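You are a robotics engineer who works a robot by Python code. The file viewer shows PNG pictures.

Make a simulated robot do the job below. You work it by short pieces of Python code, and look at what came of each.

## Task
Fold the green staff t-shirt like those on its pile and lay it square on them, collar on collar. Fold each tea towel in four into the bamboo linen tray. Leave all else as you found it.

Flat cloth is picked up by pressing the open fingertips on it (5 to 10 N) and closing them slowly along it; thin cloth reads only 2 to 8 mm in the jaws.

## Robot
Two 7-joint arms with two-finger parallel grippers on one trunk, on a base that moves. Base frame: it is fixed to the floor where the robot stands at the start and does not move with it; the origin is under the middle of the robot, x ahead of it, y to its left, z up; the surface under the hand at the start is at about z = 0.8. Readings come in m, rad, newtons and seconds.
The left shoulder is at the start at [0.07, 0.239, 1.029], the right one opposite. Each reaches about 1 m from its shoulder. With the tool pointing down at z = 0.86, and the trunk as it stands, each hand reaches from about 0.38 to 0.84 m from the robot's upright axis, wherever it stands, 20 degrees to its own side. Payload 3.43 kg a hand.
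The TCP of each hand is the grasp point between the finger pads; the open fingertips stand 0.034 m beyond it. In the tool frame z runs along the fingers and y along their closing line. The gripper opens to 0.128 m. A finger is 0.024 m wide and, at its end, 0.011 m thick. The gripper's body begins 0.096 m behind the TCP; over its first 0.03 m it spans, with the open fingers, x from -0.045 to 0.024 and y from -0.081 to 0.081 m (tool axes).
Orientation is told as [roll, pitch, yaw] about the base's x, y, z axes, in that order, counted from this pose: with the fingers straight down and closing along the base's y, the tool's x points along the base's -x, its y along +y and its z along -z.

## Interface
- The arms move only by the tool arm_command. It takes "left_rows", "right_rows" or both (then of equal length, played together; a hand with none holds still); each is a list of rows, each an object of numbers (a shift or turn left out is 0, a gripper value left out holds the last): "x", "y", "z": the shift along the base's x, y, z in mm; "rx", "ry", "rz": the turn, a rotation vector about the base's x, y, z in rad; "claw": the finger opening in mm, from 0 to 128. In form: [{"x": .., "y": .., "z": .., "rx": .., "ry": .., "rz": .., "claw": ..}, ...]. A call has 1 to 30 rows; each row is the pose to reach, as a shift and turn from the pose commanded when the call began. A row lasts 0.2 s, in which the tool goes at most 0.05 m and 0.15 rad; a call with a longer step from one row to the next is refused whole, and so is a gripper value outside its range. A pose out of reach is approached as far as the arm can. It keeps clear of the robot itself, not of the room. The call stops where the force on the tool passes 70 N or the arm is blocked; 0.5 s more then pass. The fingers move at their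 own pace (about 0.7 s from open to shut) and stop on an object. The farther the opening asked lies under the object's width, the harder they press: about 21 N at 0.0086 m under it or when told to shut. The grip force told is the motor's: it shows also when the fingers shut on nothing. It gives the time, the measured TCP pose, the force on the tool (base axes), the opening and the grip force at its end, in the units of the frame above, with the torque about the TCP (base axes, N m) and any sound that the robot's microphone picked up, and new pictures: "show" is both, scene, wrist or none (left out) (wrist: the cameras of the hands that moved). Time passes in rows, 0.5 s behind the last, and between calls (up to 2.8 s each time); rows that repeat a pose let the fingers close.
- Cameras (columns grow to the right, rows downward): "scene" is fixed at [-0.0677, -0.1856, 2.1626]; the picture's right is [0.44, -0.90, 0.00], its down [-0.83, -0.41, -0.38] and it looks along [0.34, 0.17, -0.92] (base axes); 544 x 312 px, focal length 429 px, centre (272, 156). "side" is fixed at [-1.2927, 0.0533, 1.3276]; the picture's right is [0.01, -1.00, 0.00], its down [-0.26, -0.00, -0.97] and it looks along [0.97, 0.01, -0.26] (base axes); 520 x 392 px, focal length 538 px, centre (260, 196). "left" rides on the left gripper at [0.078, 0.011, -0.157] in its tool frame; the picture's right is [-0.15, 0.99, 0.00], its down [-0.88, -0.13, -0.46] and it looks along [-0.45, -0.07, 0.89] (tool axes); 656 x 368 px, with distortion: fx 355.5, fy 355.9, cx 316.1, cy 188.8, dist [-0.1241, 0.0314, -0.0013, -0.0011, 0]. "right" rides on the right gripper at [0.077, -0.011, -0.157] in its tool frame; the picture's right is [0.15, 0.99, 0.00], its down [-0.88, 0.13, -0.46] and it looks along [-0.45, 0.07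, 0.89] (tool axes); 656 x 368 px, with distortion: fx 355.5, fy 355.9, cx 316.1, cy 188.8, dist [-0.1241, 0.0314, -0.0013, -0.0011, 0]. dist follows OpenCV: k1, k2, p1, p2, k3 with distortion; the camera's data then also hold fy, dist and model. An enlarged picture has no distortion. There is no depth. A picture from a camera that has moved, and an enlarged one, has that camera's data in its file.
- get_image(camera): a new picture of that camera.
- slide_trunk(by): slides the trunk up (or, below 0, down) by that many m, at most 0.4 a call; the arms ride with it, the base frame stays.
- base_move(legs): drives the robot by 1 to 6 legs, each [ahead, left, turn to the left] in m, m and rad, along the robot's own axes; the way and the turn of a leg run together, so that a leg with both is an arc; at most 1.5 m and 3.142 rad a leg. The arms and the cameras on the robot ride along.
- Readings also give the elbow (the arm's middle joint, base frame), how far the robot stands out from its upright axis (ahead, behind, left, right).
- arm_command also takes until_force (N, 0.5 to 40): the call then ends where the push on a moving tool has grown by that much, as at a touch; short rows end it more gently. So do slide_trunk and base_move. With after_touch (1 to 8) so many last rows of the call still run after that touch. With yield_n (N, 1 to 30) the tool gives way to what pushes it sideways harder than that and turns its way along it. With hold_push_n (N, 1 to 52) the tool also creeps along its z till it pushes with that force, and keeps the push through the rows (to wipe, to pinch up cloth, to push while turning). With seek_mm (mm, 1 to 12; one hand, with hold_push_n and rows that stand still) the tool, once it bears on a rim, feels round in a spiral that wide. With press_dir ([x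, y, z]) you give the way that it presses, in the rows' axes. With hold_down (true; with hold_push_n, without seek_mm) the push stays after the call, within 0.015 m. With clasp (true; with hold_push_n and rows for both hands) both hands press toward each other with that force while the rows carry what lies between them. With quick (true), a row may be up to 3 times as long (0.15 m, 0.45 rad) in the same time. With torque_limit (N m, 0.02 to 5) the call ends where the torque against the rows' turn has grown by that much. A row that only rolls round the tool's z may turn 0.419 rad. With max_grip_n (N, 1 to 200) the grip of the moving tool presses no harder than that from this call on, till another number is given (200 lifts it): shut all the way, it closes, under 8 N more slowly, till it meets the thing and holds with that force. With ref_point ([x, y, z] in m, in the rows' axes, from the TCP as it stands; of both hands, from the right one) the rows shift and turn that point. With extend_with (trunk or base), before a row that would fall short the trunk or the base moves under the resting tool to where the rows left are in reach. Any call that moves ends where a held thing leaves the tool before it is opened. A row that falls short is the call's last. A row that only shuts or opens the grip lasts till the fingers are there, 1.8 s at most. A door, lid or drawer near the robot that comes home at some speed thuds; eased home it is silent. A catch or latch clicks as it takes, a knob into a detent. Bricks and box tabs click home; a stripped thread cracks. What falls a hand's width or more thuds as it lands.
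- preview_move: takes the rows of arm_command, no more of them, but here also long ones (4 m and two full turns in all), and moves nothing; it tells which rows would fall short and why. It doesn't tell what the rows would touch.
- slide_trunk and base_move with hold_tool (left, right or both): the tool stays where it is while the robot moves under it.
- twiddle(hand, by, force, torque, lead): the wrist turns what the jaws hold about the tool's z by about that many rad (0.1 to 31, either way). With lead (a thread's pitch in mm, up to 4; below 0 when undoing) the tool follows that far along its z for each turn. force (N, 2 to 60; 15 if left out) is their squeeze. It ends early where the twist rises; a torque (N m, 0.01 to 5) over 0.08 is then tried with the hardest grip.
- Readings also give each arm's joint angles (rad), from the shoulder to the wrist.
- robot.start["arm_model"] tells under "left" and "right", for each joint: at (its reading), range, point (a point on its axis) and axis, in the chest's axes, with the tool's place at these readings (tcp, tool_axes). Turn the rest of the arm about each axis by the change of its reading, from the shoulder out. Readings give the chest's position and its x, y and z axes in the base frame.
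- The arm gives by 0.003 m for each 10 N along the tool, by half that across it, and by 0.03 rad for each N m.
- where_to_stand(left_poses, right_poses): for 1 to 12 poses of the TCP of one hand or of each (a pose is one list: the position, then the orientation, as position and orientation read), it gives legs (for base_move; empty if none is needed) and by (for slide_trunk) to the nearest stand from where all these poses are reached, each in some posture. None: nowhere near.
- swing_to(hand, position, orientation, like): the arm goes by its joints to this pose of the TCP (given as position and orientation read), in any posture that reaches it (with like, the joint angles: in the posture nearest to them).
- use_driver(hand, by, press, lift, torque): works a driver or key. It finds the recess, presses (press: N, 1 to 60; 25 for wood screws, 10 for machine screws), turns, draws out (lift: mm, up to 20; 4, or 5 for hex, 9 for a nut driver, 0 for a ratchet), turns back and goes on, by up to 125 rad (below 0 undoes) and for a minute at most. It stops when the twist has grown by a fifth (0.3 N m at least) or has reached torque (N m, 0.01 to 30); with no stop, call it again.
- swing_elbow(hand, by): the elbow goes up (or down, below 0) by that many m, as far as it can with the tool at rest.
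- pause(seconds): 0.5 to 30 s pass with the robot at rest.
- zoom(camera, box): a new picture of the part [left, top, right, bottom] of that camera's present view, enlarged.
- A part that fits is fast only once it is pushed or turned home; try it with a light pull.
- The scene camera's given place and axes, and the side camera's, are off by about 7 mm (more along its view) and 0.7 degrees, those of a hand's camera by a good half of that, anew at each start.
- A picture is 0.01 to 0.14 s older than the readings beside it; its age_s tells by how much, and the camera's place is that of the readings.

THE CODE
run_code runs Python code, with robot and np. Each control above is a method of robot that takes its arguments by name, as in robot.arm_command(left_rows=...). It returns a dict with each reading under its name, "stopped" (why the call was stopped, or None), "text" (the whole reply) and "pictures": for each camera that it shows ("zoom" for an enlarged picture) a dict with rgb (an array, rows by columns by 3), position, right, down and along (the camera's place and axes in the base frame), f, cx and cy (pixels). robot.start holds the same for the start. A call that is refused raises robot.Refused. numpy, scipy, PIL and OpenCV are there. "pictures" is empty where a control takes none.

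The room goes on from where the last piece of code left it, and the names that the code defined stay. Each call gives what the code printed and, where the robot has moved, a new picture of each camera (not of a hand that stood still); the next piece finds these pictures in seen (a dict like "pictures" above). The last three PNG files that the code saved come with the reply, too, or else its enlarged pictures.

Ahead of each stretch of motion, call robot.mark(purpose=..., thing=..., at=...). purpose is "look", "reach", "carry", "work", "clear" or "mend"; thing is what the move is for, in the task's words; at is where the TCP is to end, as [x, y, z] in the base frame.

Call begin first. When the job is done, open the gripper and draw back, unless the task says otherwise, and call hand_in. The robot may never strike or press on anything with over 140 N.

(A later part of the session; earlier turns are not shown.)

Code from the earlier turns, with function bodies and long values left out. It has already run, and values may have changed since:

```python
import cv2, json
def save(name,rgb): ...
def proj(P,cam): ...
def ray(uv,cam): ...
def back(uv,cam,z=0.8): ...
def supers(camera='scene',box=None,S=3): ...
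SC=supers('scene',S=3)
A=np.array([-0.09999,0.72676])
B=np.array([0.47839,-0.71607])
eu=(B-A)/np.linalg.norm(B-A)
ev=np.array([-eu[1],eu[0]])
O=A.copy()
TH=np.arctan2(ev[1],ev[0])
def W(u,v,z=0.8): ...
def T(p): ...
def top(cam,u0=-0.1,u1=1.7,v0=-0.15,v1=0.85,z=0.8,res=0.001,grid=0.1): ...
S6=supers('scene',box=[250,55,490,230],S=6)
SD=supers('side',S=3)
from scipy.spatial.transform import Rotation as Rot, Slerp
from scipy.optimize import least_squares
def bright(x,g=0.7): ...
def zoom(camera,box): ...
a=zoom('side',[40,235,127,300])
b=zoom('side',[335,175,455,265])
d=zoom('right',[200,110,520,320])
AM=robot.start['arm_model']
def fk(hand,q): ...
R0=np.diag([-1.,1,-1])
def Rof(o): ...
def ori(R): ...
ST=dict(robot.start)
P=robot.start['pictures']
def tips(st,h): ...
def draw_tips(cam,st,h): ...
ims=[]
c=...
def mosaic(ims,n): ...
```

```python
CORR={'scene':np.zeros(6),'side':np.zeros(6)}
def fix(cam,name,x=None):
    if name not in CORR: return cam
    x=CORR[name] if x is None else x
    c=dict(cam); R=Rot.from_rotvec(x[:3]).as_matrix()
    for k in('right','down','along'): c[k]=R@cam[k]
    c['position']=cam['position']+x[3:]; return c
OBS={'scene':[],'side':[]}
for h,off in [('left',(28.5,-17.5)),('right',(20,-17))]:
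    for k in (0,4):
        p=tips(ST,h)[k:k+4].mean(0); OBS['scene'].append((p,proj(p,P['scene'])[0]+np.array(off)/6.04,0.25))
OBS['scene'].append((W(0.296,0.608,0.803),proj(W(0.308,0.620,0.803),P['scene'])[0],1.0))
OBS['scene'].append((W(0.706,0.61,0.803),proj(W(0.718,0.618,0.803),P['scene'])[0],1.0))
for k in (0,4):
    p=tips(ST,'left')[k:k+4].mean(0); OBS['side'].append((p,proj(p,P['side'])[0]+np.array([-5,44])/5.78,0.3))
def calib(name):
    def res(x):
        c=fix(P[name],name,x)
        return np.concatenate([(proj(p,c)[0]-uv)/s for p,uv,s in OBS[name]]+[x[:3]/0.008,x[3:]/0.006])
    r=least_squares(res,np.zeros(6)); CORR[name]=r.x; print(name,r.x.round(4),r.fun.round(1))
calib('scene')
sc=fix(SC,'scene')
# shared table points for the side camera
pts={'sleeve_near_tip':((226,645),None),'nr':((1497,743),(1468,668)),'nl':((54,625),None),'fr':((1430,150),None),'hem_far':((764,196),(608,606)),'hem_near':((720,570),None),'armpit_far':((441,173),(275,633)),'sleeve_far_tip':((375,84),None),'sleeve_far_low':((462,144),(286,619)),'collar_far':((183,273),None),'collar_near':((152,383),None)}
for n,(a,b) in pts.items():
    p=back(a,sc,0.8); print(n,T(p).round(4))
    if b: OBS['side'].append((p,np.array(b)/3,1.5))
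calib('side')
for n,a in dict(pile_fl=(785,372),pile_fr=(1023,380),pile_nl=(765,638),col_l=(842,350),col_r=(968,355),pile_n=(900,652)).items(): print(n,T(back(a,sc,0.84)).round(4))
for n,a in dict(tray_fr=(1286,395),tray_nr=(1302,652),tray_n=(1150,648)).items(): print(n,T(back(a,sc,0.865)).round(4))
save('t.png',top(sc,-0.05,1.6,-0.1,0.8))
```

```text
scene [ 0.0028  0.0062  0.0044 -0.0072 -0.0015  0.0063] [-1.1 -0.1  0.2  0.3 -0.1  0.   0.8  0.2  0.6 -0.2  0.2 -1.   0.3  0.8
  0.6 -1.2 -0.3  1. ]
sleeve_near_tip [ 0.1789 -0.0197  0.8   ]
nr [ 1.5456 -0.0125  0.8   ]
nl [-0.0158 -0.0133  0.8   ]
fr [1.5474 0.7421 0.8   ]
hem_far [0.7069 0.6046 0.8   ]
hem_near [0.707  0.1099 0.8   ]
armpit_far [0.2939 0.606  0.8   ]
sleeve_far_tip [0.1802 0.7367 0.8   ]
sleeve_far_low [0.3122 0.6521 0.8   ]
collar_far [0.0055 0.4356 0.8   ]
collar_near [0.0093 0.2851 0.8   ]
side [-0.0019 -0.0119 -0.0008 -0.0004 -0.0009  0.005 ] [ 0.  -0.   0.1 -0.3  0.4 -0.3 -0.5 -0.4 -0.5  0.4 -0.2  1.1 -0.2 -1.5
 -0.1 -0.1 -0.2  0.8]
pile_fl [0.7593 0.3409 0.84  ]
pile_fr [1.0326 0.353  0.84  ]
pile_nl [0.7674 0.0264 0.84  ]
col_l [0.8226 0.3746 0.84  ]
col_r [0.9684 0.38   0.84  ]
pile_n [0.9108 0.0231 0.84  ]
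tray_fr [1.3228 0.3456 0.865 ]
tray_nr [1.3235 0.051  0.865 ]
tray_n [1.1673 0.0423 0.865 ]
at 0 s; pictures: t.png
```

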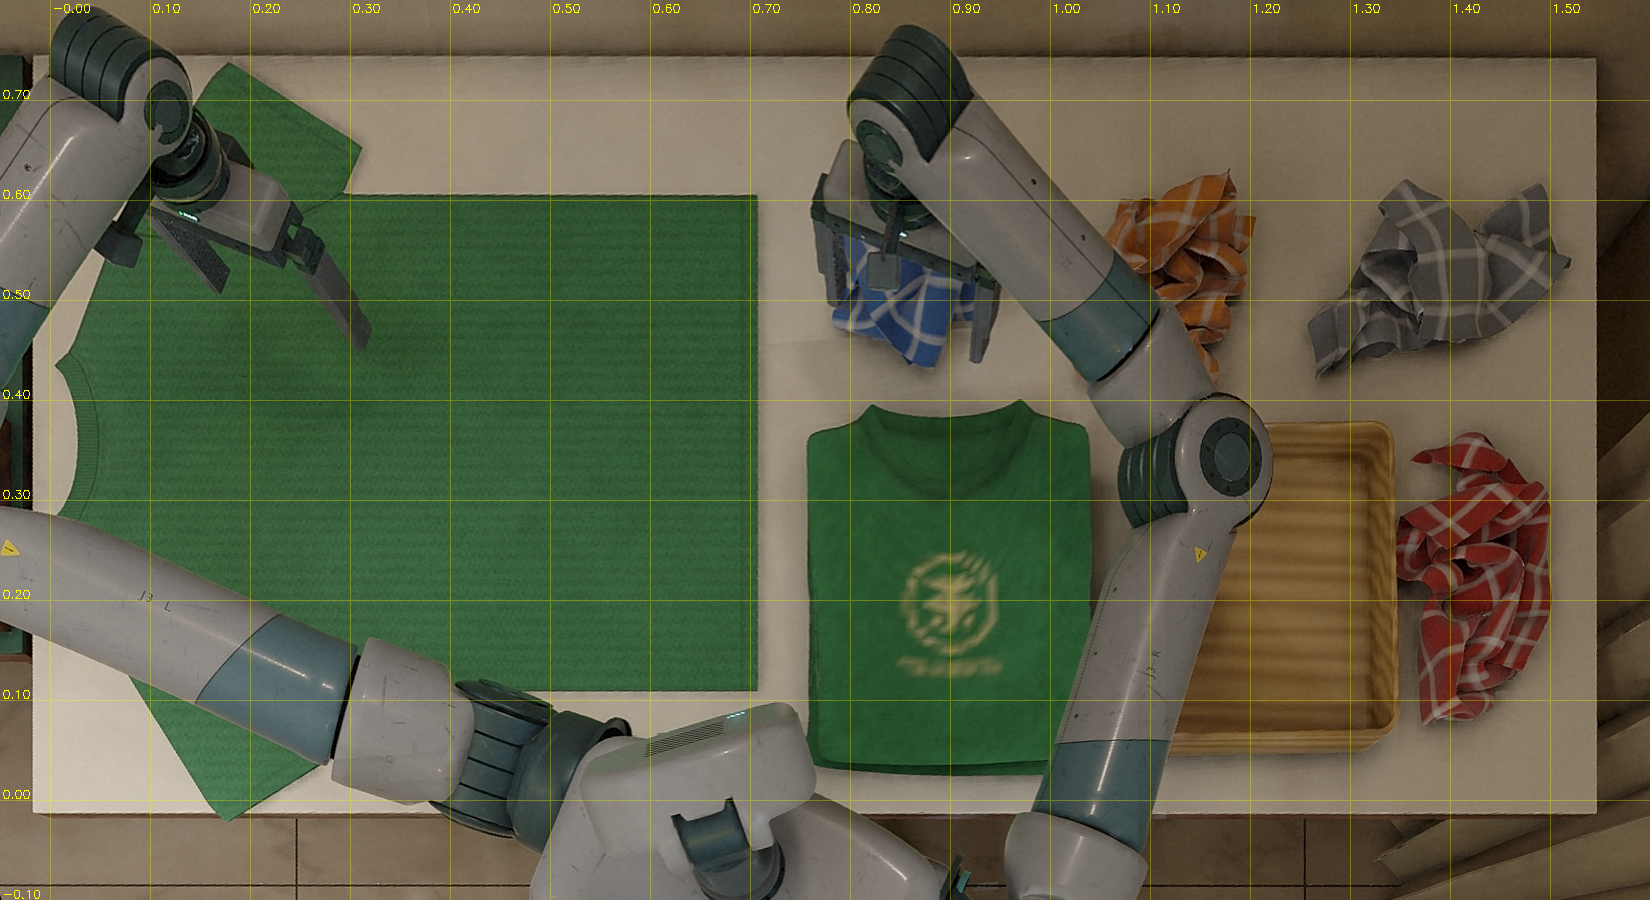

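```python
from scipy.interpolate import PchipInterpolator
RT=np.array([[eu[0],ev[0],0],[eu[1],ev[1],0],[0,0,1.]])
def Rt(yaw=0,lean=(0,0)):
    """tool down, yawed (deg, 0: closing along u); lean=(du,dv) deg: where the handle leans"""
    l=np.radians(np.array([lean[0],lean[1],0.])); rv=RT@np.cross([0,0,1.],l)
    return Rot.from_rotvec(rv).as_matrix()@Rot.from_euler('z',TH+np.radians(yaw)).as_matrix()@R0
TIP=0.034
def K(u,v,z,yaw=0,lean=(0,0),claw=None,R=None):
    R=Rt(yaw,lean) if R is None else R
    return dict(p=W(u,v,z),R=R,c=claw)   # p is the fingertip point
def tcp(k): return k['p']-TIP*k['R'][:,2]
CLAW={'left':128.,'right':128.}
def cur(h):
    R=Rof(ST[h+'_orientation']); return dict(p=np.array(ST[h+'_position'])+TIP*R[:,2],R=R,c=CLAW[h])
def upd(r):
    for k,v in r.items():
        if k not in('pictures',): ST[k]=v
    return r
def base():
    x,y,a=ST['robot x, y, heading']; t=T([x,y]); return t[0],t[1],np.degrees(a-TH)
def report(r=None):
    if r is not None and r.get('stopped'): print('STOPPED',r['stopped'])
    if r is not None:
        for l in r['text'].split('\n'):
            if not any(l.startswith(s) for s in('time_s','left_','right_','trunk travel','robot x','stands out','chest')): print('  >',l)
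    for h in('left','right'):
        c=cur(h); print(h,'tip',T(c['p']).round(4),'zdir',(RT.T@c['R'][:,2]).round(2),'ydir',(RT.T@c['R'][:,1]).round(2),'gap',ST[h+'_finger_gap'],'grip',ST[h+'_grasp_force'],'F',(RT.T@np.array(ST[h+'_ft_force'])).round(1),'elb',T(ST[h+'_elbow']).round(2),'q',np.round(ST[h+'_joint angles'],2))
    print('base',np.round(base(),3),'chest z',ST['chest position'][2],'t',ST['time_s'])
def plan(keys,v=0.2,w=0.6,start=None,ease=True):
    hs=list(keys); n=len(keys[hs[0]]); KS={}
    for h in hs:
        ks=[cur(h) if start is None else start[h]]
        for k in keys[h]:
            k=dict(k); 
            if k['c'] is None: k['c']=ks[-1]['c']
            ks.append(k)
        KS[h]=ks
    dt=[max(max(np.linalg.norm(tcp(KS[h][i+1])-tcp(KS[h][i]))/v,Rot.from_matrix(KS[h][i+1]['R']@KS[h][i]['R'].T).magnitude()/w,KS[h][i+1].get('t',0.02)) for h in hs) for i in range(n)]
    ts=np.concatenate([[0],np.cumsum(dt)])
    N=max(1,int(np.ceil(ts[-1]/0.2))+(1 if ease else 0))
    while True:
        wts=np.ones(N)
        if ease and N>=4: wts[0]=0.5; wts[-1]=0.4; wts[-2]=0.8
        tt=np.minimum(np.cumsum(wts)/wts.sum()*ts[-1],ts[-1]); out={}; ok=True
        for h in hs:
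            ks=KS[h]; Pp=np.array([T(k['p']) for k in ks])
            f=PchipInterpolator(ts,Pp); Rs=Slerp(ts,Rot.from_matrix([k['R'] for k in ks]))(tt).as_matrix()
            cs=np.interp(tt,ts,[k['c'] for k in ks])
            out[h]=[dict(p=W(*f(t)),R=R,c=c) for t,R,c in zip(tt,Rs,cs)]
            seq=[ks[0]]+out[h]
            for a,b in zip(seq,seq[1:]):
                if np.linalg.norm(tcp(a)-tcp(b))>0.047 or Rot.from_matrix(b['R']@a['R'].T).magnitude()>0.14: ok=False
        if ok: return out
        N+=1
def rows(seq,s):
    o=[]
    for k in seq:
        d=(tcp(k)-tcp(s))*1000; rv=Rot.from_matrix(k['R']@s['R'].T).as_rotvec()
        o.append(dict(x=float(d[0]),y=float(d[1]),z=float(d[2]),rx=float(rv[0]),ry=float(rv[1]),rz=float(rv[2]),claw=float(np.clip(k['c'],0,128))))
    return o
def pv(left=None,right=None,**kw):
    keys={h:k for h,k in(('left',left),('right',right)) if k}; pl=plan(keys,**kw)
    N=len(next(iter(pl.values()))); idx=np.unique(np.round(np.linspace(0,N-1,min(N,30))).astype(int))
    t=robot.preview_move(**{h+'_rows':rows([pl[h][i] for i in idx],cur(h)) for h in pl})['text']; print(N,'rows:',t); return t
def go(left=None,right=None,v=0.2,w=0.6,ease=True,**kw):
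    keys={h:k for h,k in(('left',left),('right',right)) if k}; pl=plan(keys,v,w,ease=ease)
    N=len(next(iter(pl.values()))); nch=int(np.ceil(N/30)); cuts=np.round(np.linspace(0,N,nch+1)).astype(int)
    s={h:cur(h) for h in pl}
    for a,b in zip(cuts,cuts[1:]):
        r=upd(robot.arm_command(**{h+'_rows':rows(pl[h][a:b],s[h]) for h in pl},**kw))
        for h in pl: CLAW[h]=pl[h][b-1]['c']; s[h]=pl[h][b-1]
        if r['stopped']: print('STOP',r['stopped']); break
    return r
def mark(purpose,thing,k):
    at=tcp(k) if isinstance(k,dict) else k
    robot.mark(purpose=purpose,thing=thing,at=[round(float(a),3) for a in at])
def drive(u,v,a,**kw):
    """one leg to a stand given in table axes"""
    x,y,h=ST['robot x, y, heading']; g=W(u,v)[:2]-np.array([x,y]); da=TH+np.radians(a)-h
    c,s=np.cos(h),np.sin(h); l=np.array([c*g[0]+s*g[1],-s*g[0]+c*g[1]])
    if abs(da)>1e-4:
        M=np.array([[np.sin(da),np.cos(da)-1],[1-np.cos(da),np.sin(da)]])/da; l=np.linalg.solve(M,l)
    return upd(robot.base_move(legs=[[float(l[0]),float(l[1]),float(da)]],**kw))
def ik(h,k,stand,cz,q0,elb_pref=None):
    u,v,a=stand; Rb=Rot.from_euler('z',TH+np.radians(a)).as_matrix(); o=W(u,v,cz)
    pt=Rb.T@(tcp(k)-o); Rg=Rb.T@k['R']; rg=np.array(AM[h]['range']); lo=rg[:,0]+0.05; hi=rg[:,1]-0.05; lo[3]=0.3
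    q0=np.clip(q0,lo+1e-3,hi-1e-3)
    def f(q):
        p,R,_=fk(h,q); return np.concatenate([(p-pt)*10,Rot.from_matrix(R@Rg.T).as_rotvec()*2,(q-q0)*0.01])
    r=least_squares(f,q0,bounds=(lo,hi),max_nfev=60)
    pts=fk(h,r.x)[2]@Rb.T+o
    return r.x,np.linalg.norm(r.fun[:3])/10,np.linalg.norm(r.fun[3:6])/2,T(pts[3])
def chk(h,ks,stand,cz,q0=None):
    q=np.array(ST[h+'_joint angles']) if q0 is None else q0
    for k in ks:
        q,ep,er,el=ik(h,k,stand,cz,q); print(h,T(k['p']).round(2),'err %.3f %.3f'%(ep,er),'q',q.round(2),'elbow',el.round(2))
    return q
for st in[(0.44,-0.40,0)]:
    chk('left',[K(0.195,0.02,0.8),K(0.21,0.22,0.96,lean=(0,30)),K(0.21,0.42,0.82,lean=(0,55))],st,1.2)
    chk('right',[K(0.67,0.125,0.8),K(0.65,0.22,0.88,lean=(0,30)),K(0.65,0.32,0.82,lean=(0,55))],st,1.2)
for st in[(0.42,-0.18,0)]:
    chk('left',[K(0.195,0.695,0.8,lean=(0,-15)),K(0.21,0.5,0.96,lean=(0,-35)),K(0.21,0.3,0.82,lean=(0,-55))],st,1.2)
    chk('right',[K(0.67,0.59,0.8),K(0.65,0.5,0.88,lean=(0,-30)),K(0.65,0.4,0.82,lean=(0,-55))],st,1.2)
report()
```

```text
left [0.19 0.02 0.8 ] err 0.000 0.000 q [ 0.62  0.79 -0.8   2.31  1.09 -1.96  1.17] elbow [-0.09 -0.13  0.96]
left [0.21 0.22 0.96] err 0.000 0.000 q [ 1.58  0.47 -1.61  1.1   1.92 -1.96  0.69] elbow [0.04 0.06 1.2 ]
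left [0.21 0.42 0.82] err 0.106 0.615 q [ 1.37  0.12 -1.3   0.3   1.35 -1.8   0.18] elbow [0.18 0.09 1.13]
right [0.67 0.12 0.8 ] err 0.000 0.000 q [ 1.09  0.79 -1.3   1.99  1.24 -1.64  1.15] elbow [ 0.96 -0.04  1.06]
right [0.65 0.22 0.88] err 0.000 0.000 q [ 1.38  0.41 -1.43  1.06  1.72 -1.96  0.7 ] elbow [0.82 0.07 1.13]
right [0.65 0.32 0.82] err 0.066 0.358 q [ 1.37  0.1  -1.59  0.3   1.69 -1.96  0.23] elbow [0.69 0.09 1.11]
left [0.2 0.7 0.8] err 0.170 0.346 q [-1.1   2.52  0.55  1.62  1.63 -0.34  0.94] elbow [-0.05  0.22  1.34]
left [0.21 0.5  0.96] err 0.000 0.000 q [-1.07  2.52  0.81  2.05  1.02 -0.92  1.65] elbow [-0.05  0.21  1.36]
left [0.21 0.3  0.82] err 0.063 0.370 q [-1.1   2.52  0.21  2.46 -0.11 -0.91  2.53] elbow [-0.06  0.21  1.33]
right [0.67 0.59 0.8 ] err 0.000 0.000 q [ 1.28  0.4  -1.31  0.92  1.27 -1.53  0.49] elbow [0.8  0.28 1.09]
right [0.65 0.5  0.88] err 0.000 0.000 q [ 1.12  0.76 -1.19  1.96  0.82 -1.5   1.09] elbow [0.94 0.19 1.07]
right [0.65 0.4  0.82] err 0.000 0.000 q [ 0.7   0.89 -1.31  2.34 -0.05 -1.42  1.41] elbow [0.97 0.08 0.98]
left tip [0.2988 0.4163 0.9281] zdir [-0. -0. -1.] ydir [-0.93  0.37  0.  ] gap 0.128 grip 0.1 F [0. 0. 0.] elb [0.14 0.11 1.2 ] q [ 0.26  1.99 -0.2   1.86  1.98 -1.54  0.18]
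right tip [0.8593 0.4076 0.9216] zdir [ 0. -0. -1.] ydir [-0.93  0.37 -0.  ] gap 0.128 grip 0.0 F [0. 0. 0.] elb [1.09 0.21 1.05] q [ 1.59  0.01 -1.12  1.38  1.5  -2.01  1.36]
base [  0.711  -0.175 -21.959] chest z 1.0286 t 0.0
at 0 s; pictures: none, as the robot has not moved
```

```python
QN=np.array([1.1,0.7,-1.2,1.6,1.2,-1.6,0.9])
def feas(h,k,st,cz):
    q,ep,er,el=ik(h,k,st,cz,QN); return ep<0.002 and er<0.01
for sv in(-0.26,-0.32,-0.38):
  for cz in(1.15,1.25,1.35,1.45):
    st=(0.44,sv,0)
    a=[l for l in(0,-15,-30) if feas('left',K(0.195,0.02,0.8,lean=(0,l)),st,cz)]
    a2=[l for l in(0,-15,-30) if feas('right',K(0.67,0.125,0.8,lean=(0,l)),st,cz)]
    b=[l for l in(0,15,25,35,45) if feas('left',K(0.21,0.42,0.82,lean=(0,l)),st,cz)]
    c=[l for l in(0,15,25,35,45) if feas('right',K(0.65,0.32,0.82,lean=(0,l)),st,cz)]
    print(sv,cz,a,a2,b,c)
for sv in(-0.14,-0.18,-0.22):
  for cz in(1.1,1.2,1.3):
    st=(0.43,sv,0)
    a=[l for l in(0,-10,-20,-30) if feas('left',K(0.195,0.695,0.8,lean=(0,l)),st,cz)]
    a2=[l for l in(15,0,-15) if feas('right',K(0.67,0.59,0.8,lean=(0,l)),st,cz)]
    b=[l for l in(-20,-35,-50,-60) if feas('left',K(0.21,0.29,0.83,lean=(0,l)),st,cz)]
    c=[l for l in(-20,-35,-50,-60) if feas('right',K(0.65,0.4,0.82,lean=(0,l)),st,cz)]
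    print(sv,cz,a,a2,b,c)
```

```text
-0.26 1.15 [] [0] [0, 15, 25] [0, 15, 25, 35, 45]
-0.26 1.25 [] [0] [0, 15, 25] [0, 15, 25, 35, 45]
-0.26 1.35 [0, -30] [0, -15, -30] [0, 15] [0, 15, 25, 35]
-0.26 1.45 [0, -15, -30] [0, -15, -30] [0] [0, 15, 25]
-0.32 1.15 [] [0] [0, 15] [0, 15, 25, 35]
-0.32 1.25 [0] [0, -15, -30] [0, 15] [0, 15, 25, 35]
-0.32 1.35 [0, -15, -30] [0, -15, -30] [0] [0, 15, 25]
-0.32 1.45 [0, -15, -30] [0, -15, -30] [0] [0, 15]
-0.38 1.15 [0] [0, -15, -30] [0] [0, 15, 25]
-0.38 1.25 [0, -15] [0, -15, -30] [0] [0, 15]
-0.38 1.35 [0, -15, -30] [0, -15, -30] [] [0, 15]
-0.38 1.45 [0, -15, -30] [0, -15, -30] [] [0]
-0.14 1.1 [0, -10, -20, -30] [15, 0, -15] [] [-20, -35]
-0.14 1.2 [-10, -20, -30] [15, 0, -15] [] [-20, -35, -50, -60]
-0.14 1.3 [-10, -20, -30] [0, -15] [-20, -35, -50, -60] [-20, -35, -50, -60]
-0.18 1.1 [-10, -20, -30] [0, -15] [] [-20, -35, -50]
-0.18 1.2 [-20, -30] [0, -15] [-20] [-20, -35, -50, -60]
-0.18 1.3 [-20, -30] [0, -15] [-20, -35, -50, -60] [-20, -35, -50, -60]
-0.22 1.1 [-20, -30] [0, -15] [-20] [-20, -35, -50, -60]
-0.22 1.2 [-30] [0, -15] [-20, -35] [-20, -35, -50, -60]
-0.22 1.3 [-30] [-15] [-20, -35, -50, -60] [-20, -35, -50, -60]
at 0 s; pictures: none, as the robot has not moved
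```

```python
gL=K(0.195,0.02,0.812,lean=(0,-5),claw=44); gR=K(0.672,0.125,0.812,lean=(0,-5),claw=44)
mark('reach','green staff t-shirt',gL)
r=upd(robot.slide_trunk(by=0.25)); report(r)
r=drive(0.44,-0.33,0); report(r)
pv(left=[K(0.12,0.03,0.95,claw=60),gL],right=[K(0.62,0.14,0.95,claw=60),gR])
def look(box=None,S=3,name='scene'):
    c=supers(name,box=box,S=S); return fix(c,name)
sc=look(); save('t.png',top(sc,-0.3,1.6,-0.2,0.8))
```

```text
left tip [0.2984 0.4172 1.1774] zdir [ 0. -0. -1.] ydir [-0.93  0.37 -0.  ] gap 0.128 grip 0.1 F [-0.9 -0.2 -0.3] elb [0.14 0.11 1.45] q [ 0.26  1.99 -0.2   1.86  1.98 -1.54  0.18]
right tip [0.8591 0.4085 1.1708] zdir [ 0. -0. -1.] ydir [-0.93  0.37 -0.  ] gap 0.128 grip 0.0 F [-0.1 -0.6 -0.3] elb [1.09 0.21 1.3 ] q [ 1.59  0.   -1.12  1.38  1.5  -2.02  1.36]
base [  0.711  -0.175 -21.959] chest z 1.2782 t 3.8
left tip [-0.1652  0.0645  1.1782] zdir [ 0. -0. -1.] ydir [-1. -0.  0.] gap 0.128 grip 0.0 F [-0.3  0.3  0.1] elb [-0.19 -0.28  1.45] q [ 0.26  1.99 -0.2   1.86  1.98 -1.54  0.18]
right tip [0.358  0.2664 1.1713] zdir [ 0. -0. -1.] ydir [-1. -0. -0.] gap 0.128 grip 0.0 F [ 0.4  0.3 -0.2] elb [0.65 0.17 1.3 ] q [ 1.59  0.01 -1.12  1.38  1.5  -2.02  1.36]
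base [ 0.443 -0.331  0.043] chest z 1.2782 t 6.7
15 rows: left hand would fall short: row 10, 11, 12, 13, 14, 15 (row 10: joint 4 at its end (1 is at the shoulder); short by 0.013 m and 0.0 rad; another posture of the arm reaches the last pose; with extend_with the robot looks for a place from which the rows are in reach)
at 7 s; pictures: scene, right, left, side, t.png
```

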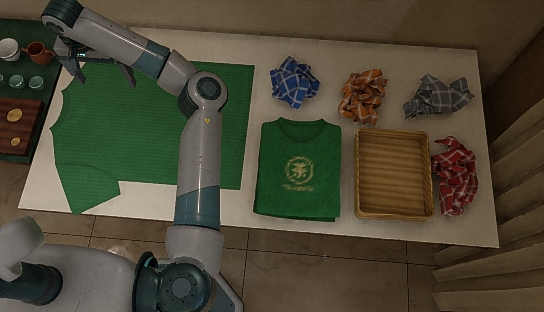

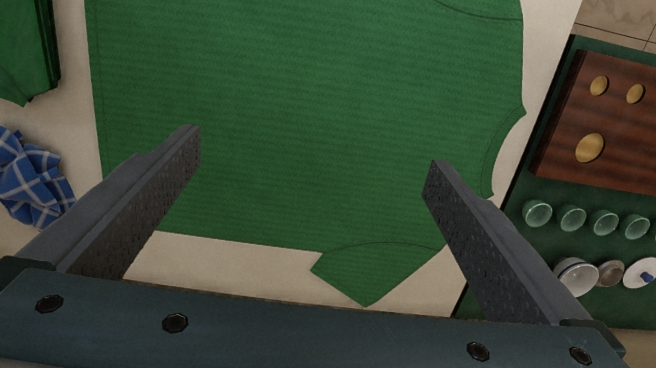

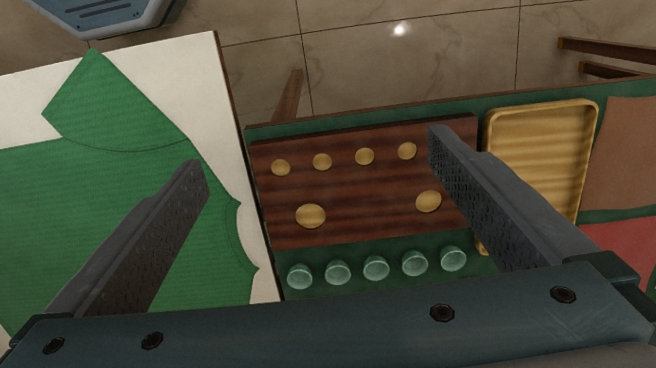

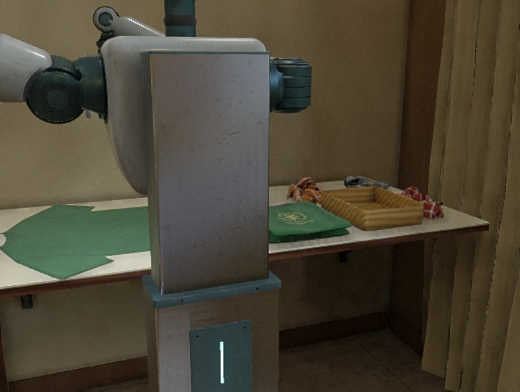

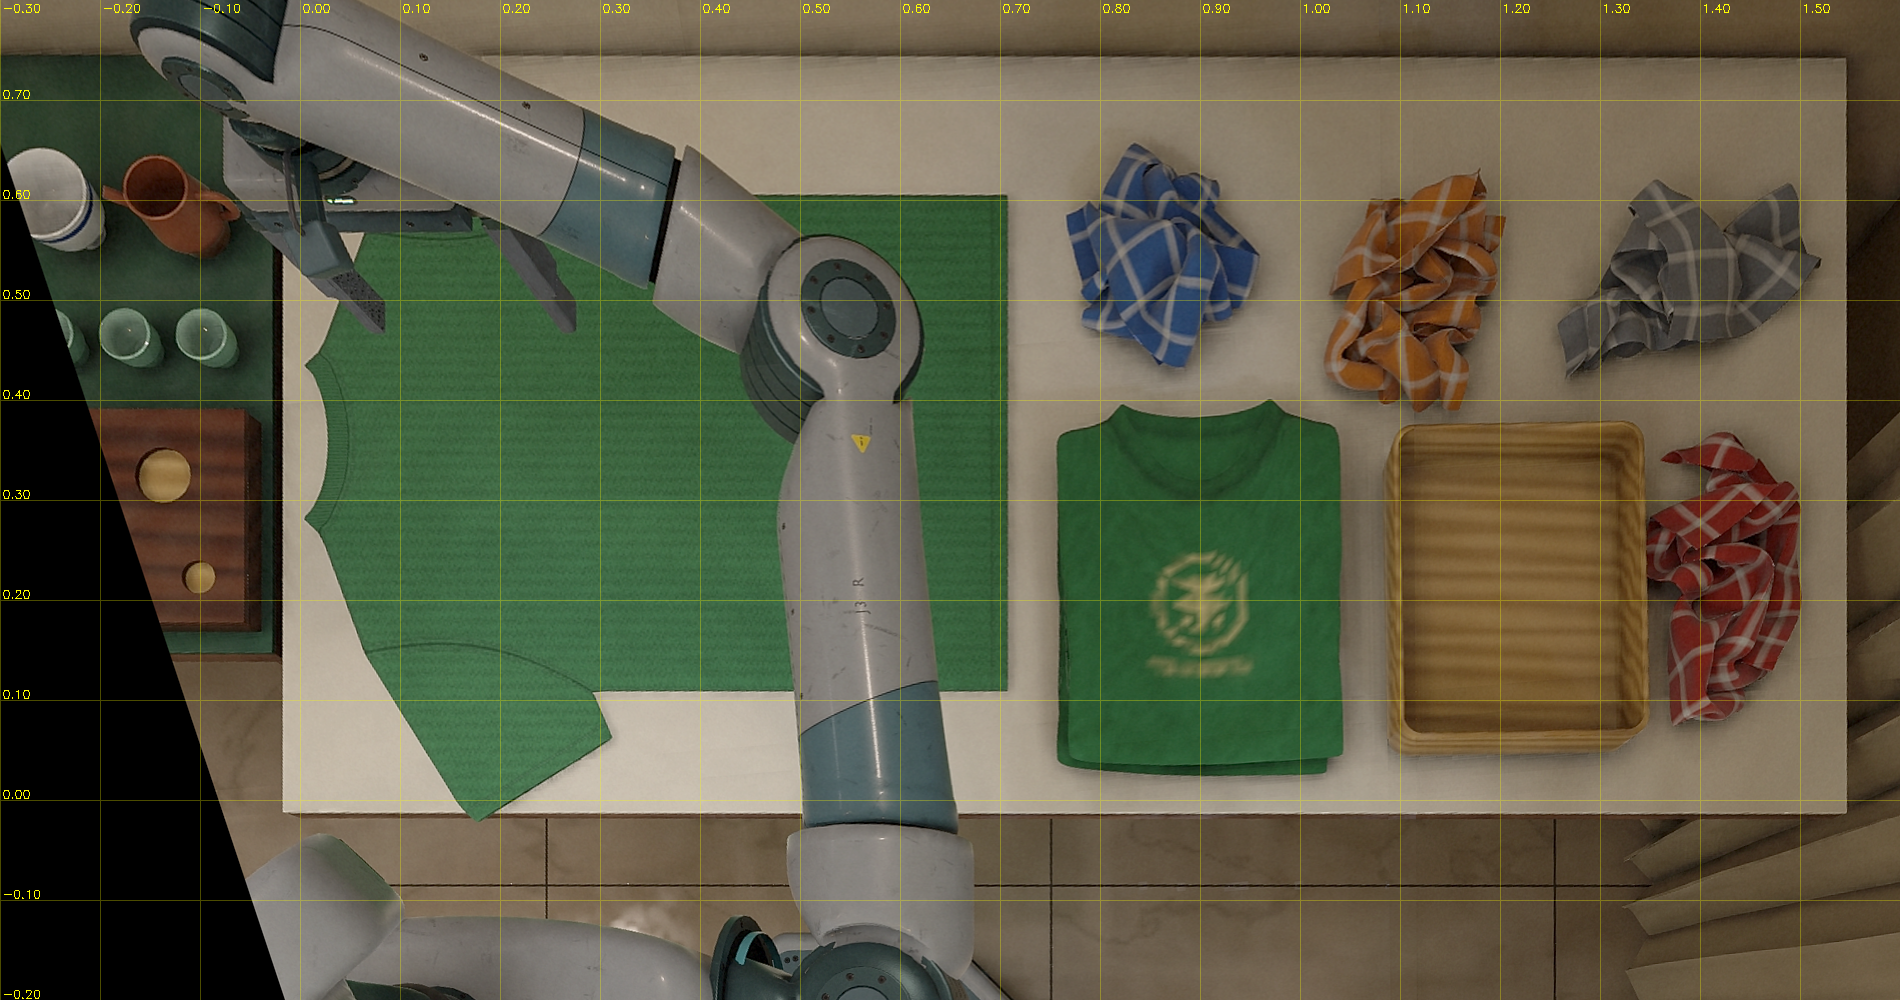

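```python
TW0=look(box=[255,45,490,228],S=6); save('tw0.png',bright(TW0['rgb']))
for ln in(0,5):
    gL=K(0.195,0.02,0.80,lean=(0,ln),claw=44)
    pv(left=[K(0.12,0.06,0.95,claw=60),gL,K(0.21,0.22,0.96,lean=(0,10)),K(0.21,0.41,0.82,lean=(0,15))])
pv(right=[K(0.62,0.14,0.95,claw=60),K(0.672,0.125,0.8),K(0.65,0.22,0.88,lean=(0,15)),K(0.65,0.31,0.82,lean=(0,25))])
q=chk('left',[K(0.195,0.02,0.8),K(0.195,0.02,0.86)],base(),1.278,QN)
```

```text
32 rows: left hand would fall short: row 14, 15, 16, 17, 18, 19, 23, 24, 25, 26, 27, 28, 29, 30 (row 14: joint 1, 2 at its end (1 is at the shoulder); short by 0.037 m and 0.0 rad; another posture of the arm reaches the last pose; with extend_with the robot looks for a place from which the rows are in reach)
32 rows: left hand would fall short: row 14, 15, 16, 17, 18, 19, 23, 24, 25, 26, 27, 28, 29, 30 (row 14: joint 1, 2 at its end (1 is at the shoulder); short by 0.034 m and 0.017 rad; another posture of the arm reaches the last pose; with extend_with the robot looks for a place from which the rows are in reach)
24 rows: every row is in reach
left [0.19 0.02 0.8 ] err 0.000 0.000 q [ 0.73  0.96 -1.32  2.39  0.93 -1.59  1.36] elbow [-0.13 -0.08  1.08]
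left [0.19 0.02 0.86] err 0.003 0.015 q [ 0.85  0.98 -1.27  2.46  1.1  -1.67  1.4 ] elbow [-0.13 -0.06  1.11]
at 7 s; pictures: scene, side, tw0.png
```

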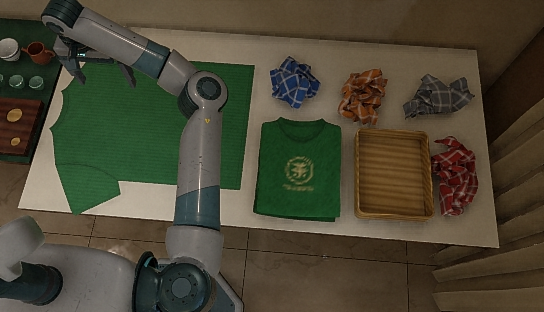

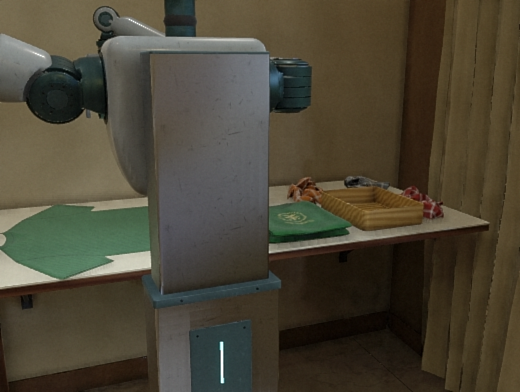

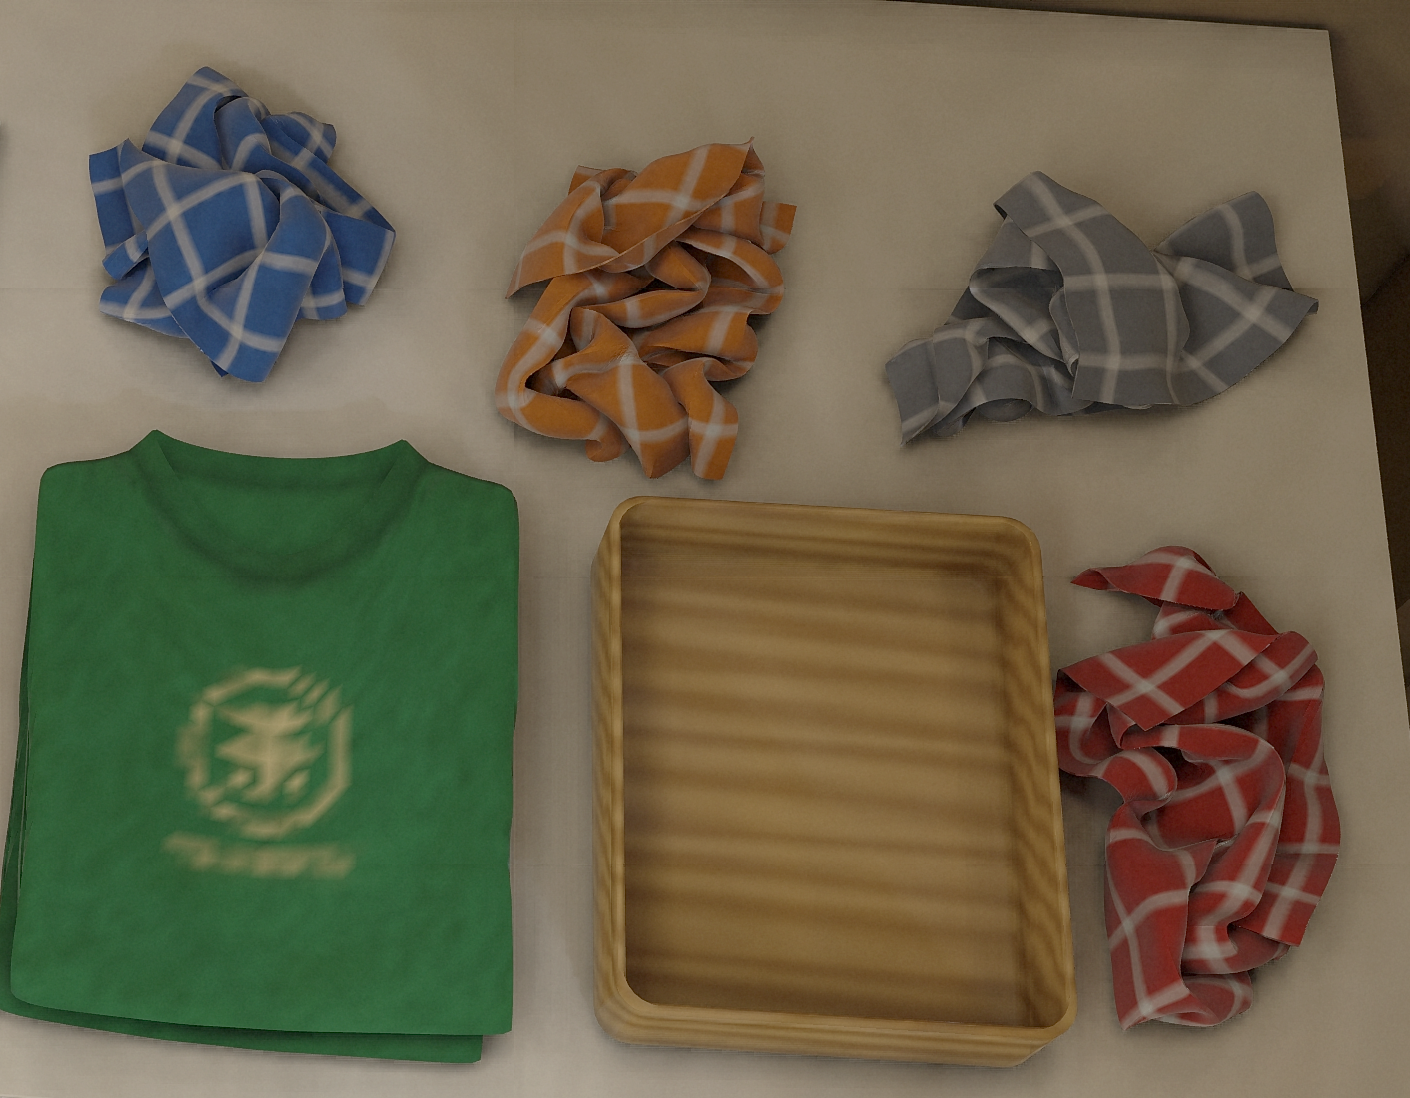

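```python
gL=K(0.195,0.02,0.814,claw=44); gR=K(0.672,0.125,0.814,claw=44)
pre=K(0.18,0.075,0.90)
q,ep,er,el=ik('left',pre,base(),1.278,QN); print(q.round(2),ep,er,el)
mark('reach','green staff t-shirt',gL)
r=upd(robot.swing_to(hand='left',position=[float(a) for a in tcp(pre)],orientation=[float(a) for a in ori(pre['R'])],like=[float(a) for a in q])); report(r)
t=pv(left=[K(0.19,0.05,0.86,claw=60),gL],right=[K(0.66,0.135,0.89,claw=60),gR])
if 'every row' in t:
    r=go(left=[K(0.19,0.05,0.86,claw=60),gL],right=[K(0.66,0.135,0.89,claw=60),gR]); report(r)
    def wrist(h): return robot.get_image(camera=h)['pictures'][h]
    save('a.png',np.hstack([top(wrist('left'),0.05,0.35,-0.1,0.2,res=0.0005,grid=0.05),top(wrist('right'),0.52,0.82,0.0,0.3,res=0.0005,grid=0.05)]))
    pv(left=[K(0.21,0.03,0.82),K(0.21,0.22,0.96,lean=(0,10)),K(0.21,0.41,0.82,lean=(0,15))])
```

```text
[ 0.97  0.99 -1.22  2.37  1.24 -1.68  1.31] 3.5806051792389314e-06 2.0673567348201964e-05 [-0.13599166 -0.04239698  1.14307855]
left tip [0.1798 0.0753 0.8997] zdir [ 0. -0. -1.] ydir [-1. -0. -0.] gap 0.128 grip 0.0 F [-0.4  0.4 -0.1] elb [-0.14 -0.04  1.14] q [ 1.    0.98 -1.24  2.39  1.24 -1.69  1.34]
right tip [0.3574 0.2661 1.1716] zdir [ 0. -0. -1.] ydir [-1. -0. -0.] gap 0.128 grip 0.1 F [0.2 0.3 0.2] elb [0.65 0.17 1.3 ] q [ 1.59  0.   -1.12  1.38  1.5  -2.02  1.36]
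base [ 0.443 -0.331  0.043] chest z 1.2776 t 10.8
15 rows: every row is in reach
  > left joints allow a turn about the tool's z of: [4.887, -1.92]
  > right joints allow a turn about the tool's z of: [1.745, -4.538]
left tip [0.1955 0.0193 0.8144] zdir [-0.  0. -1.] ydir [-1.  0.  0.] gap 0.0443 grip 0.1 F [-0.2  0.6  0.3] elb [-0.13 -0.07  1.09] q [ 0.79  0.96 -1.35  2.43  0.96 -1.61  1.4 ]
right tip [0.673  0.1236 0.8151] zdir [ 0.  0. -1.] ydir [-1.  0. -0.] gap 0.0443 grip 0.1 F [ 0.   0.1 -0.2] elb [0.99 0.02 1.16] q [ 1.18  0.87 -1.67  2.16  1.13 -1.39  1.34]
base [ 0.443 -0.331  0.043] chest z 1.2776 t 14.9
Traceback (most recent call last):
  File "code11", line 11, in <module>
    save('a.png',np.hstack([top(wrist('left'),0.05,0.35,-0.1,0.2,res=0.0005,grid=0.05),top(wrist('right'),0.52,0.82,0.0,0.3,res=0.0005,grid=0.05)]))
                 ~~~~~~~~~^^^^^^^^^^^^^^^^^^^^^^^^^^^^^^^^^^^^^^^^^^^^^^^^^^^^^^^^^^^^^^^^^^^^^^^^^^^^^^^^^^^^^^^^^^^^^^^^^^^^^^^^^^^^^^^^^^^^^^^^^
ValueError: all the input array dimensions except for the concatenation axis must match exactly, but along dimension 0, the array at index 0 has size 601 and the array at index 1 has size 600
at 15 s; pictures: scene, right, left, side
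```

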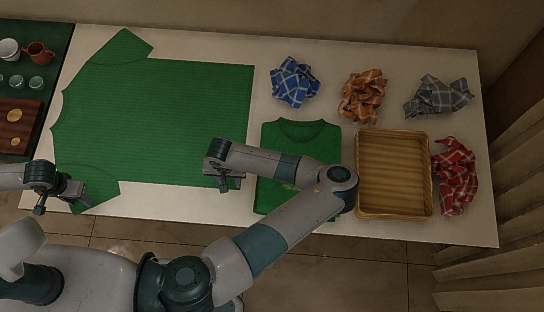

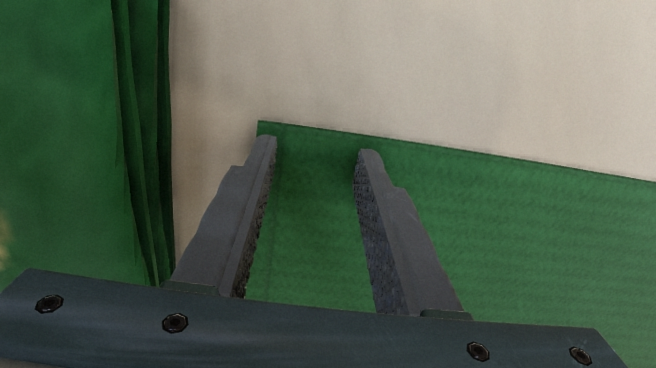

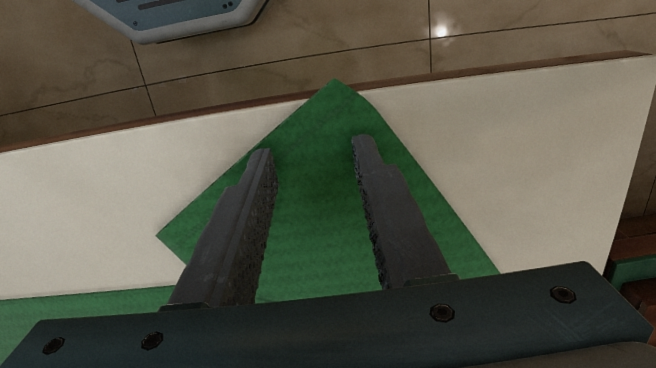

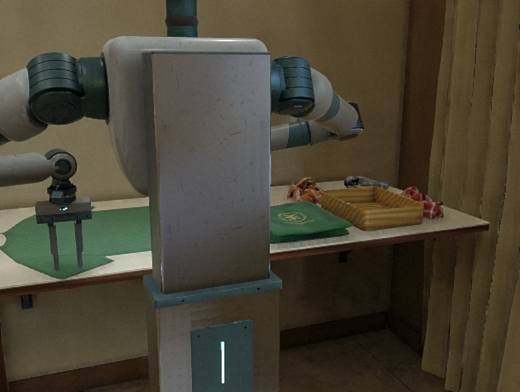

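```python
def wrist(h): return robot.get_image(camera=h)['pictures'][h]
def pinch(hs,shift=None,n_wait=6,force=7,step=7,c_end=0,**kw):
    """press and close; shift[h]: table vector (unit) along which the hand moves by half the closing"""
    c0=max(CLAW[h] for h in hs); n=int(np.ceil((c0-8)/step)); R={}
    for h in hs:
        cs=[CLAW[h]]*n_wait+list(np.linspace(CLAW[h],8,n+1)[1:])+[c_end]*2
        rr=[]
        for c in cs:
            d=np.zeros(3)
            if shift and h in shift: d=RT@np.array(list(shift[h])+[0.])*(CLAW[h]-max(c,6))/2
            rr.append(dict(x=float(d[0]),y=float(d[1]),z=0.,claw=float(c)))
        R[h+'_rows']=rr
    r=upd(robot.arm_command(**R,hold_push_n=force,**kw))
    for h in hs: CLAW[h]=c_end
    return r
mark('reach','green staff t-shirt',K(0.21,0.02,0.802))
r=pinch(['left','right'],shift={'left':(1,0),'right':(-1,0)},n_wait=7); report(r)
def wz(h,box=[200,70,470,222]): return bright(zoom(h,box)['rgb'])
save('a.png',mosaic([wz('left'),wz('right')],2))
pv(left=[K(0.21,0.04,0.84),K(0.21,0.22,0.96,lean=(0,10)),K(0.21,0.41,0.82,lean=(0,15))])
```

```text
> left joints allow a turn about the tool's z of: [4.887, -1.92]
  > right joints allow a turn about the tool's z of: [1.745, -4.712]
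left tip [0.2132 0.0199 0.8025] zdir [-0.    0.01 -1.  ] ydir [-1.  0.  0.] gap 0.0043 grip 13.3 F [-2.   0.4  5.3] elb [-0.12 -0.06  1.08] q [ 0.77  0.9  -1.37  2.41  0.92 -1.63  1.43]
right tip [0.6552 0.1246 0.8027] zdir [ 0.  0. -1.] ydir [-1.  0. -0.] gap 0.0038 grip 13.8 F [3.2 0.2 8.1] elb [0.97 0.03 1.15] q [ 1.16  0.83 -1.67  2.13  1.11 -1.39  1.37]
base [ 0.443 -0.331  0.043] chest z 1.2776 t 18.2
14 rows: every row is in reach
at 18 s; pictures: scene, right, left, side, a.png
```

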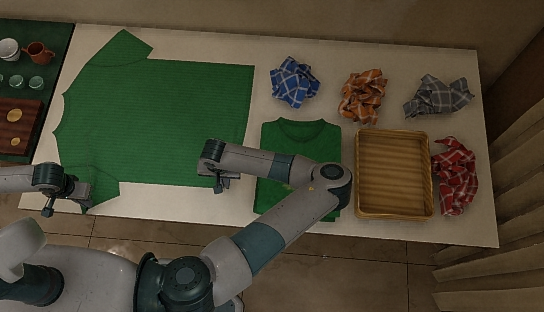

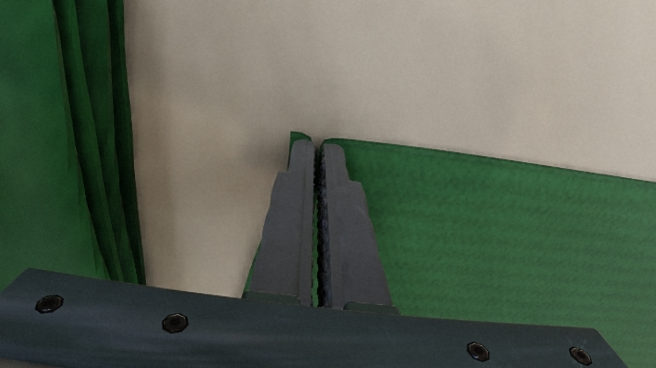

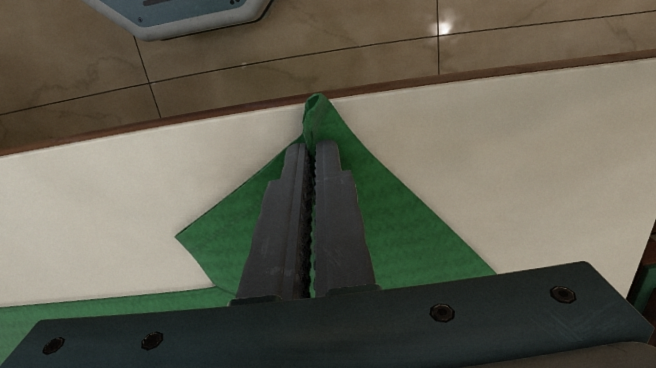

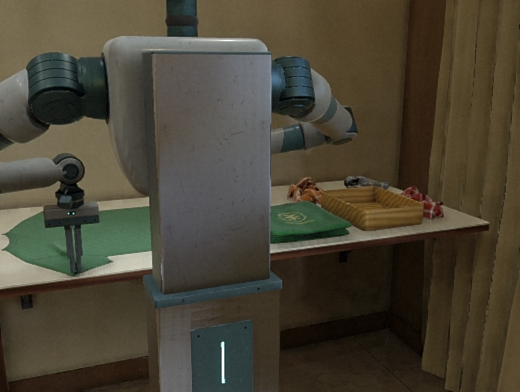

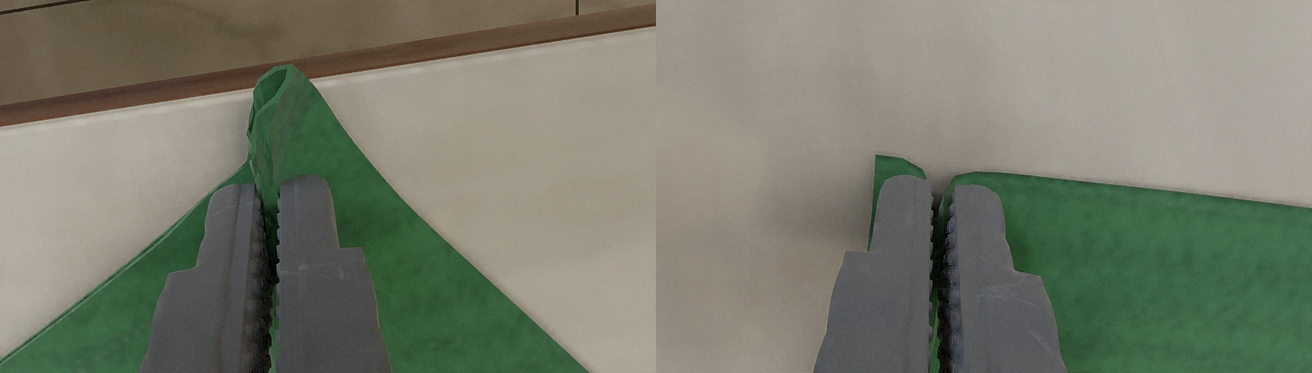

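```python
L=[K(0.213,0.045,0.855),K(0.213,0.13,0.93,lean=(0,4)),K(0.213,0.22,0.955,lean=(0,8)),K(0.213,0.31,0.92,lean=(0,12)),K(0.213,0.37,0.855,lean=(0,15)),K(0.213,0.39,0.825,lean=(0,16))]
Rr=[K(0.655,0.136,0.83),K(0.655,0.175,0.862,lean=(0,6)),K(0.655,0.22,0.875,lean=(0,13)),K(0.655,0.26,0.86,lean=(0,20)),K(0.655,0.282,0.835,lean=(0,25)),K(0.655,0.29,0.82,lean=(0,27))]
mark('work','green staff t-shirt',L[-1])
t=pv(left=L,right=Rr,v=0.14)
if 'every row' in t:
    r=go(left=L,right=Rr,v=0.14); report(r)
    sc=look(box=[0,10,290,230]); save('t.png',top(sc,-0.1,0.85,-0.05,0.8,res=0.0008,grid=0.05))
```

```text
19 rows: every row is in reach
  > left joints allow a turn about the tool's z of: [3.316, -2.618]
  > right joints allow a turn about the tool's z of: [2.443, -3.491]
left tip [0.2136 0.3908 0.8226] zdir [ 0.   -0.27 -0.96] ydir [-1.  0. -0.] gap 0.0043 grip 12.6 F [ 0.1 -0.7  1. ] elb [0.12 0.14 1.15] q [ 1.26  0.26 -1.37  0.64  1.4  -1.65  0.36]
right tip [0.6539 0.2892 0.8181] zdir [-0.   -0.46 -0.89] ydir [-1.  0.  0.] gap 0.0038 grip 13.4 F [-0.8 -0.2  2.2] elb [0.82 0.13 1.15] q [ 1.26  0.41 -1.57  1.01  1.66 -1.7   0.61]
base [ 0.443 -0.331  0.043] chest z 1.2781 t 22.5
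at 22 s; pictures: scene, right, left, side, t.png
```

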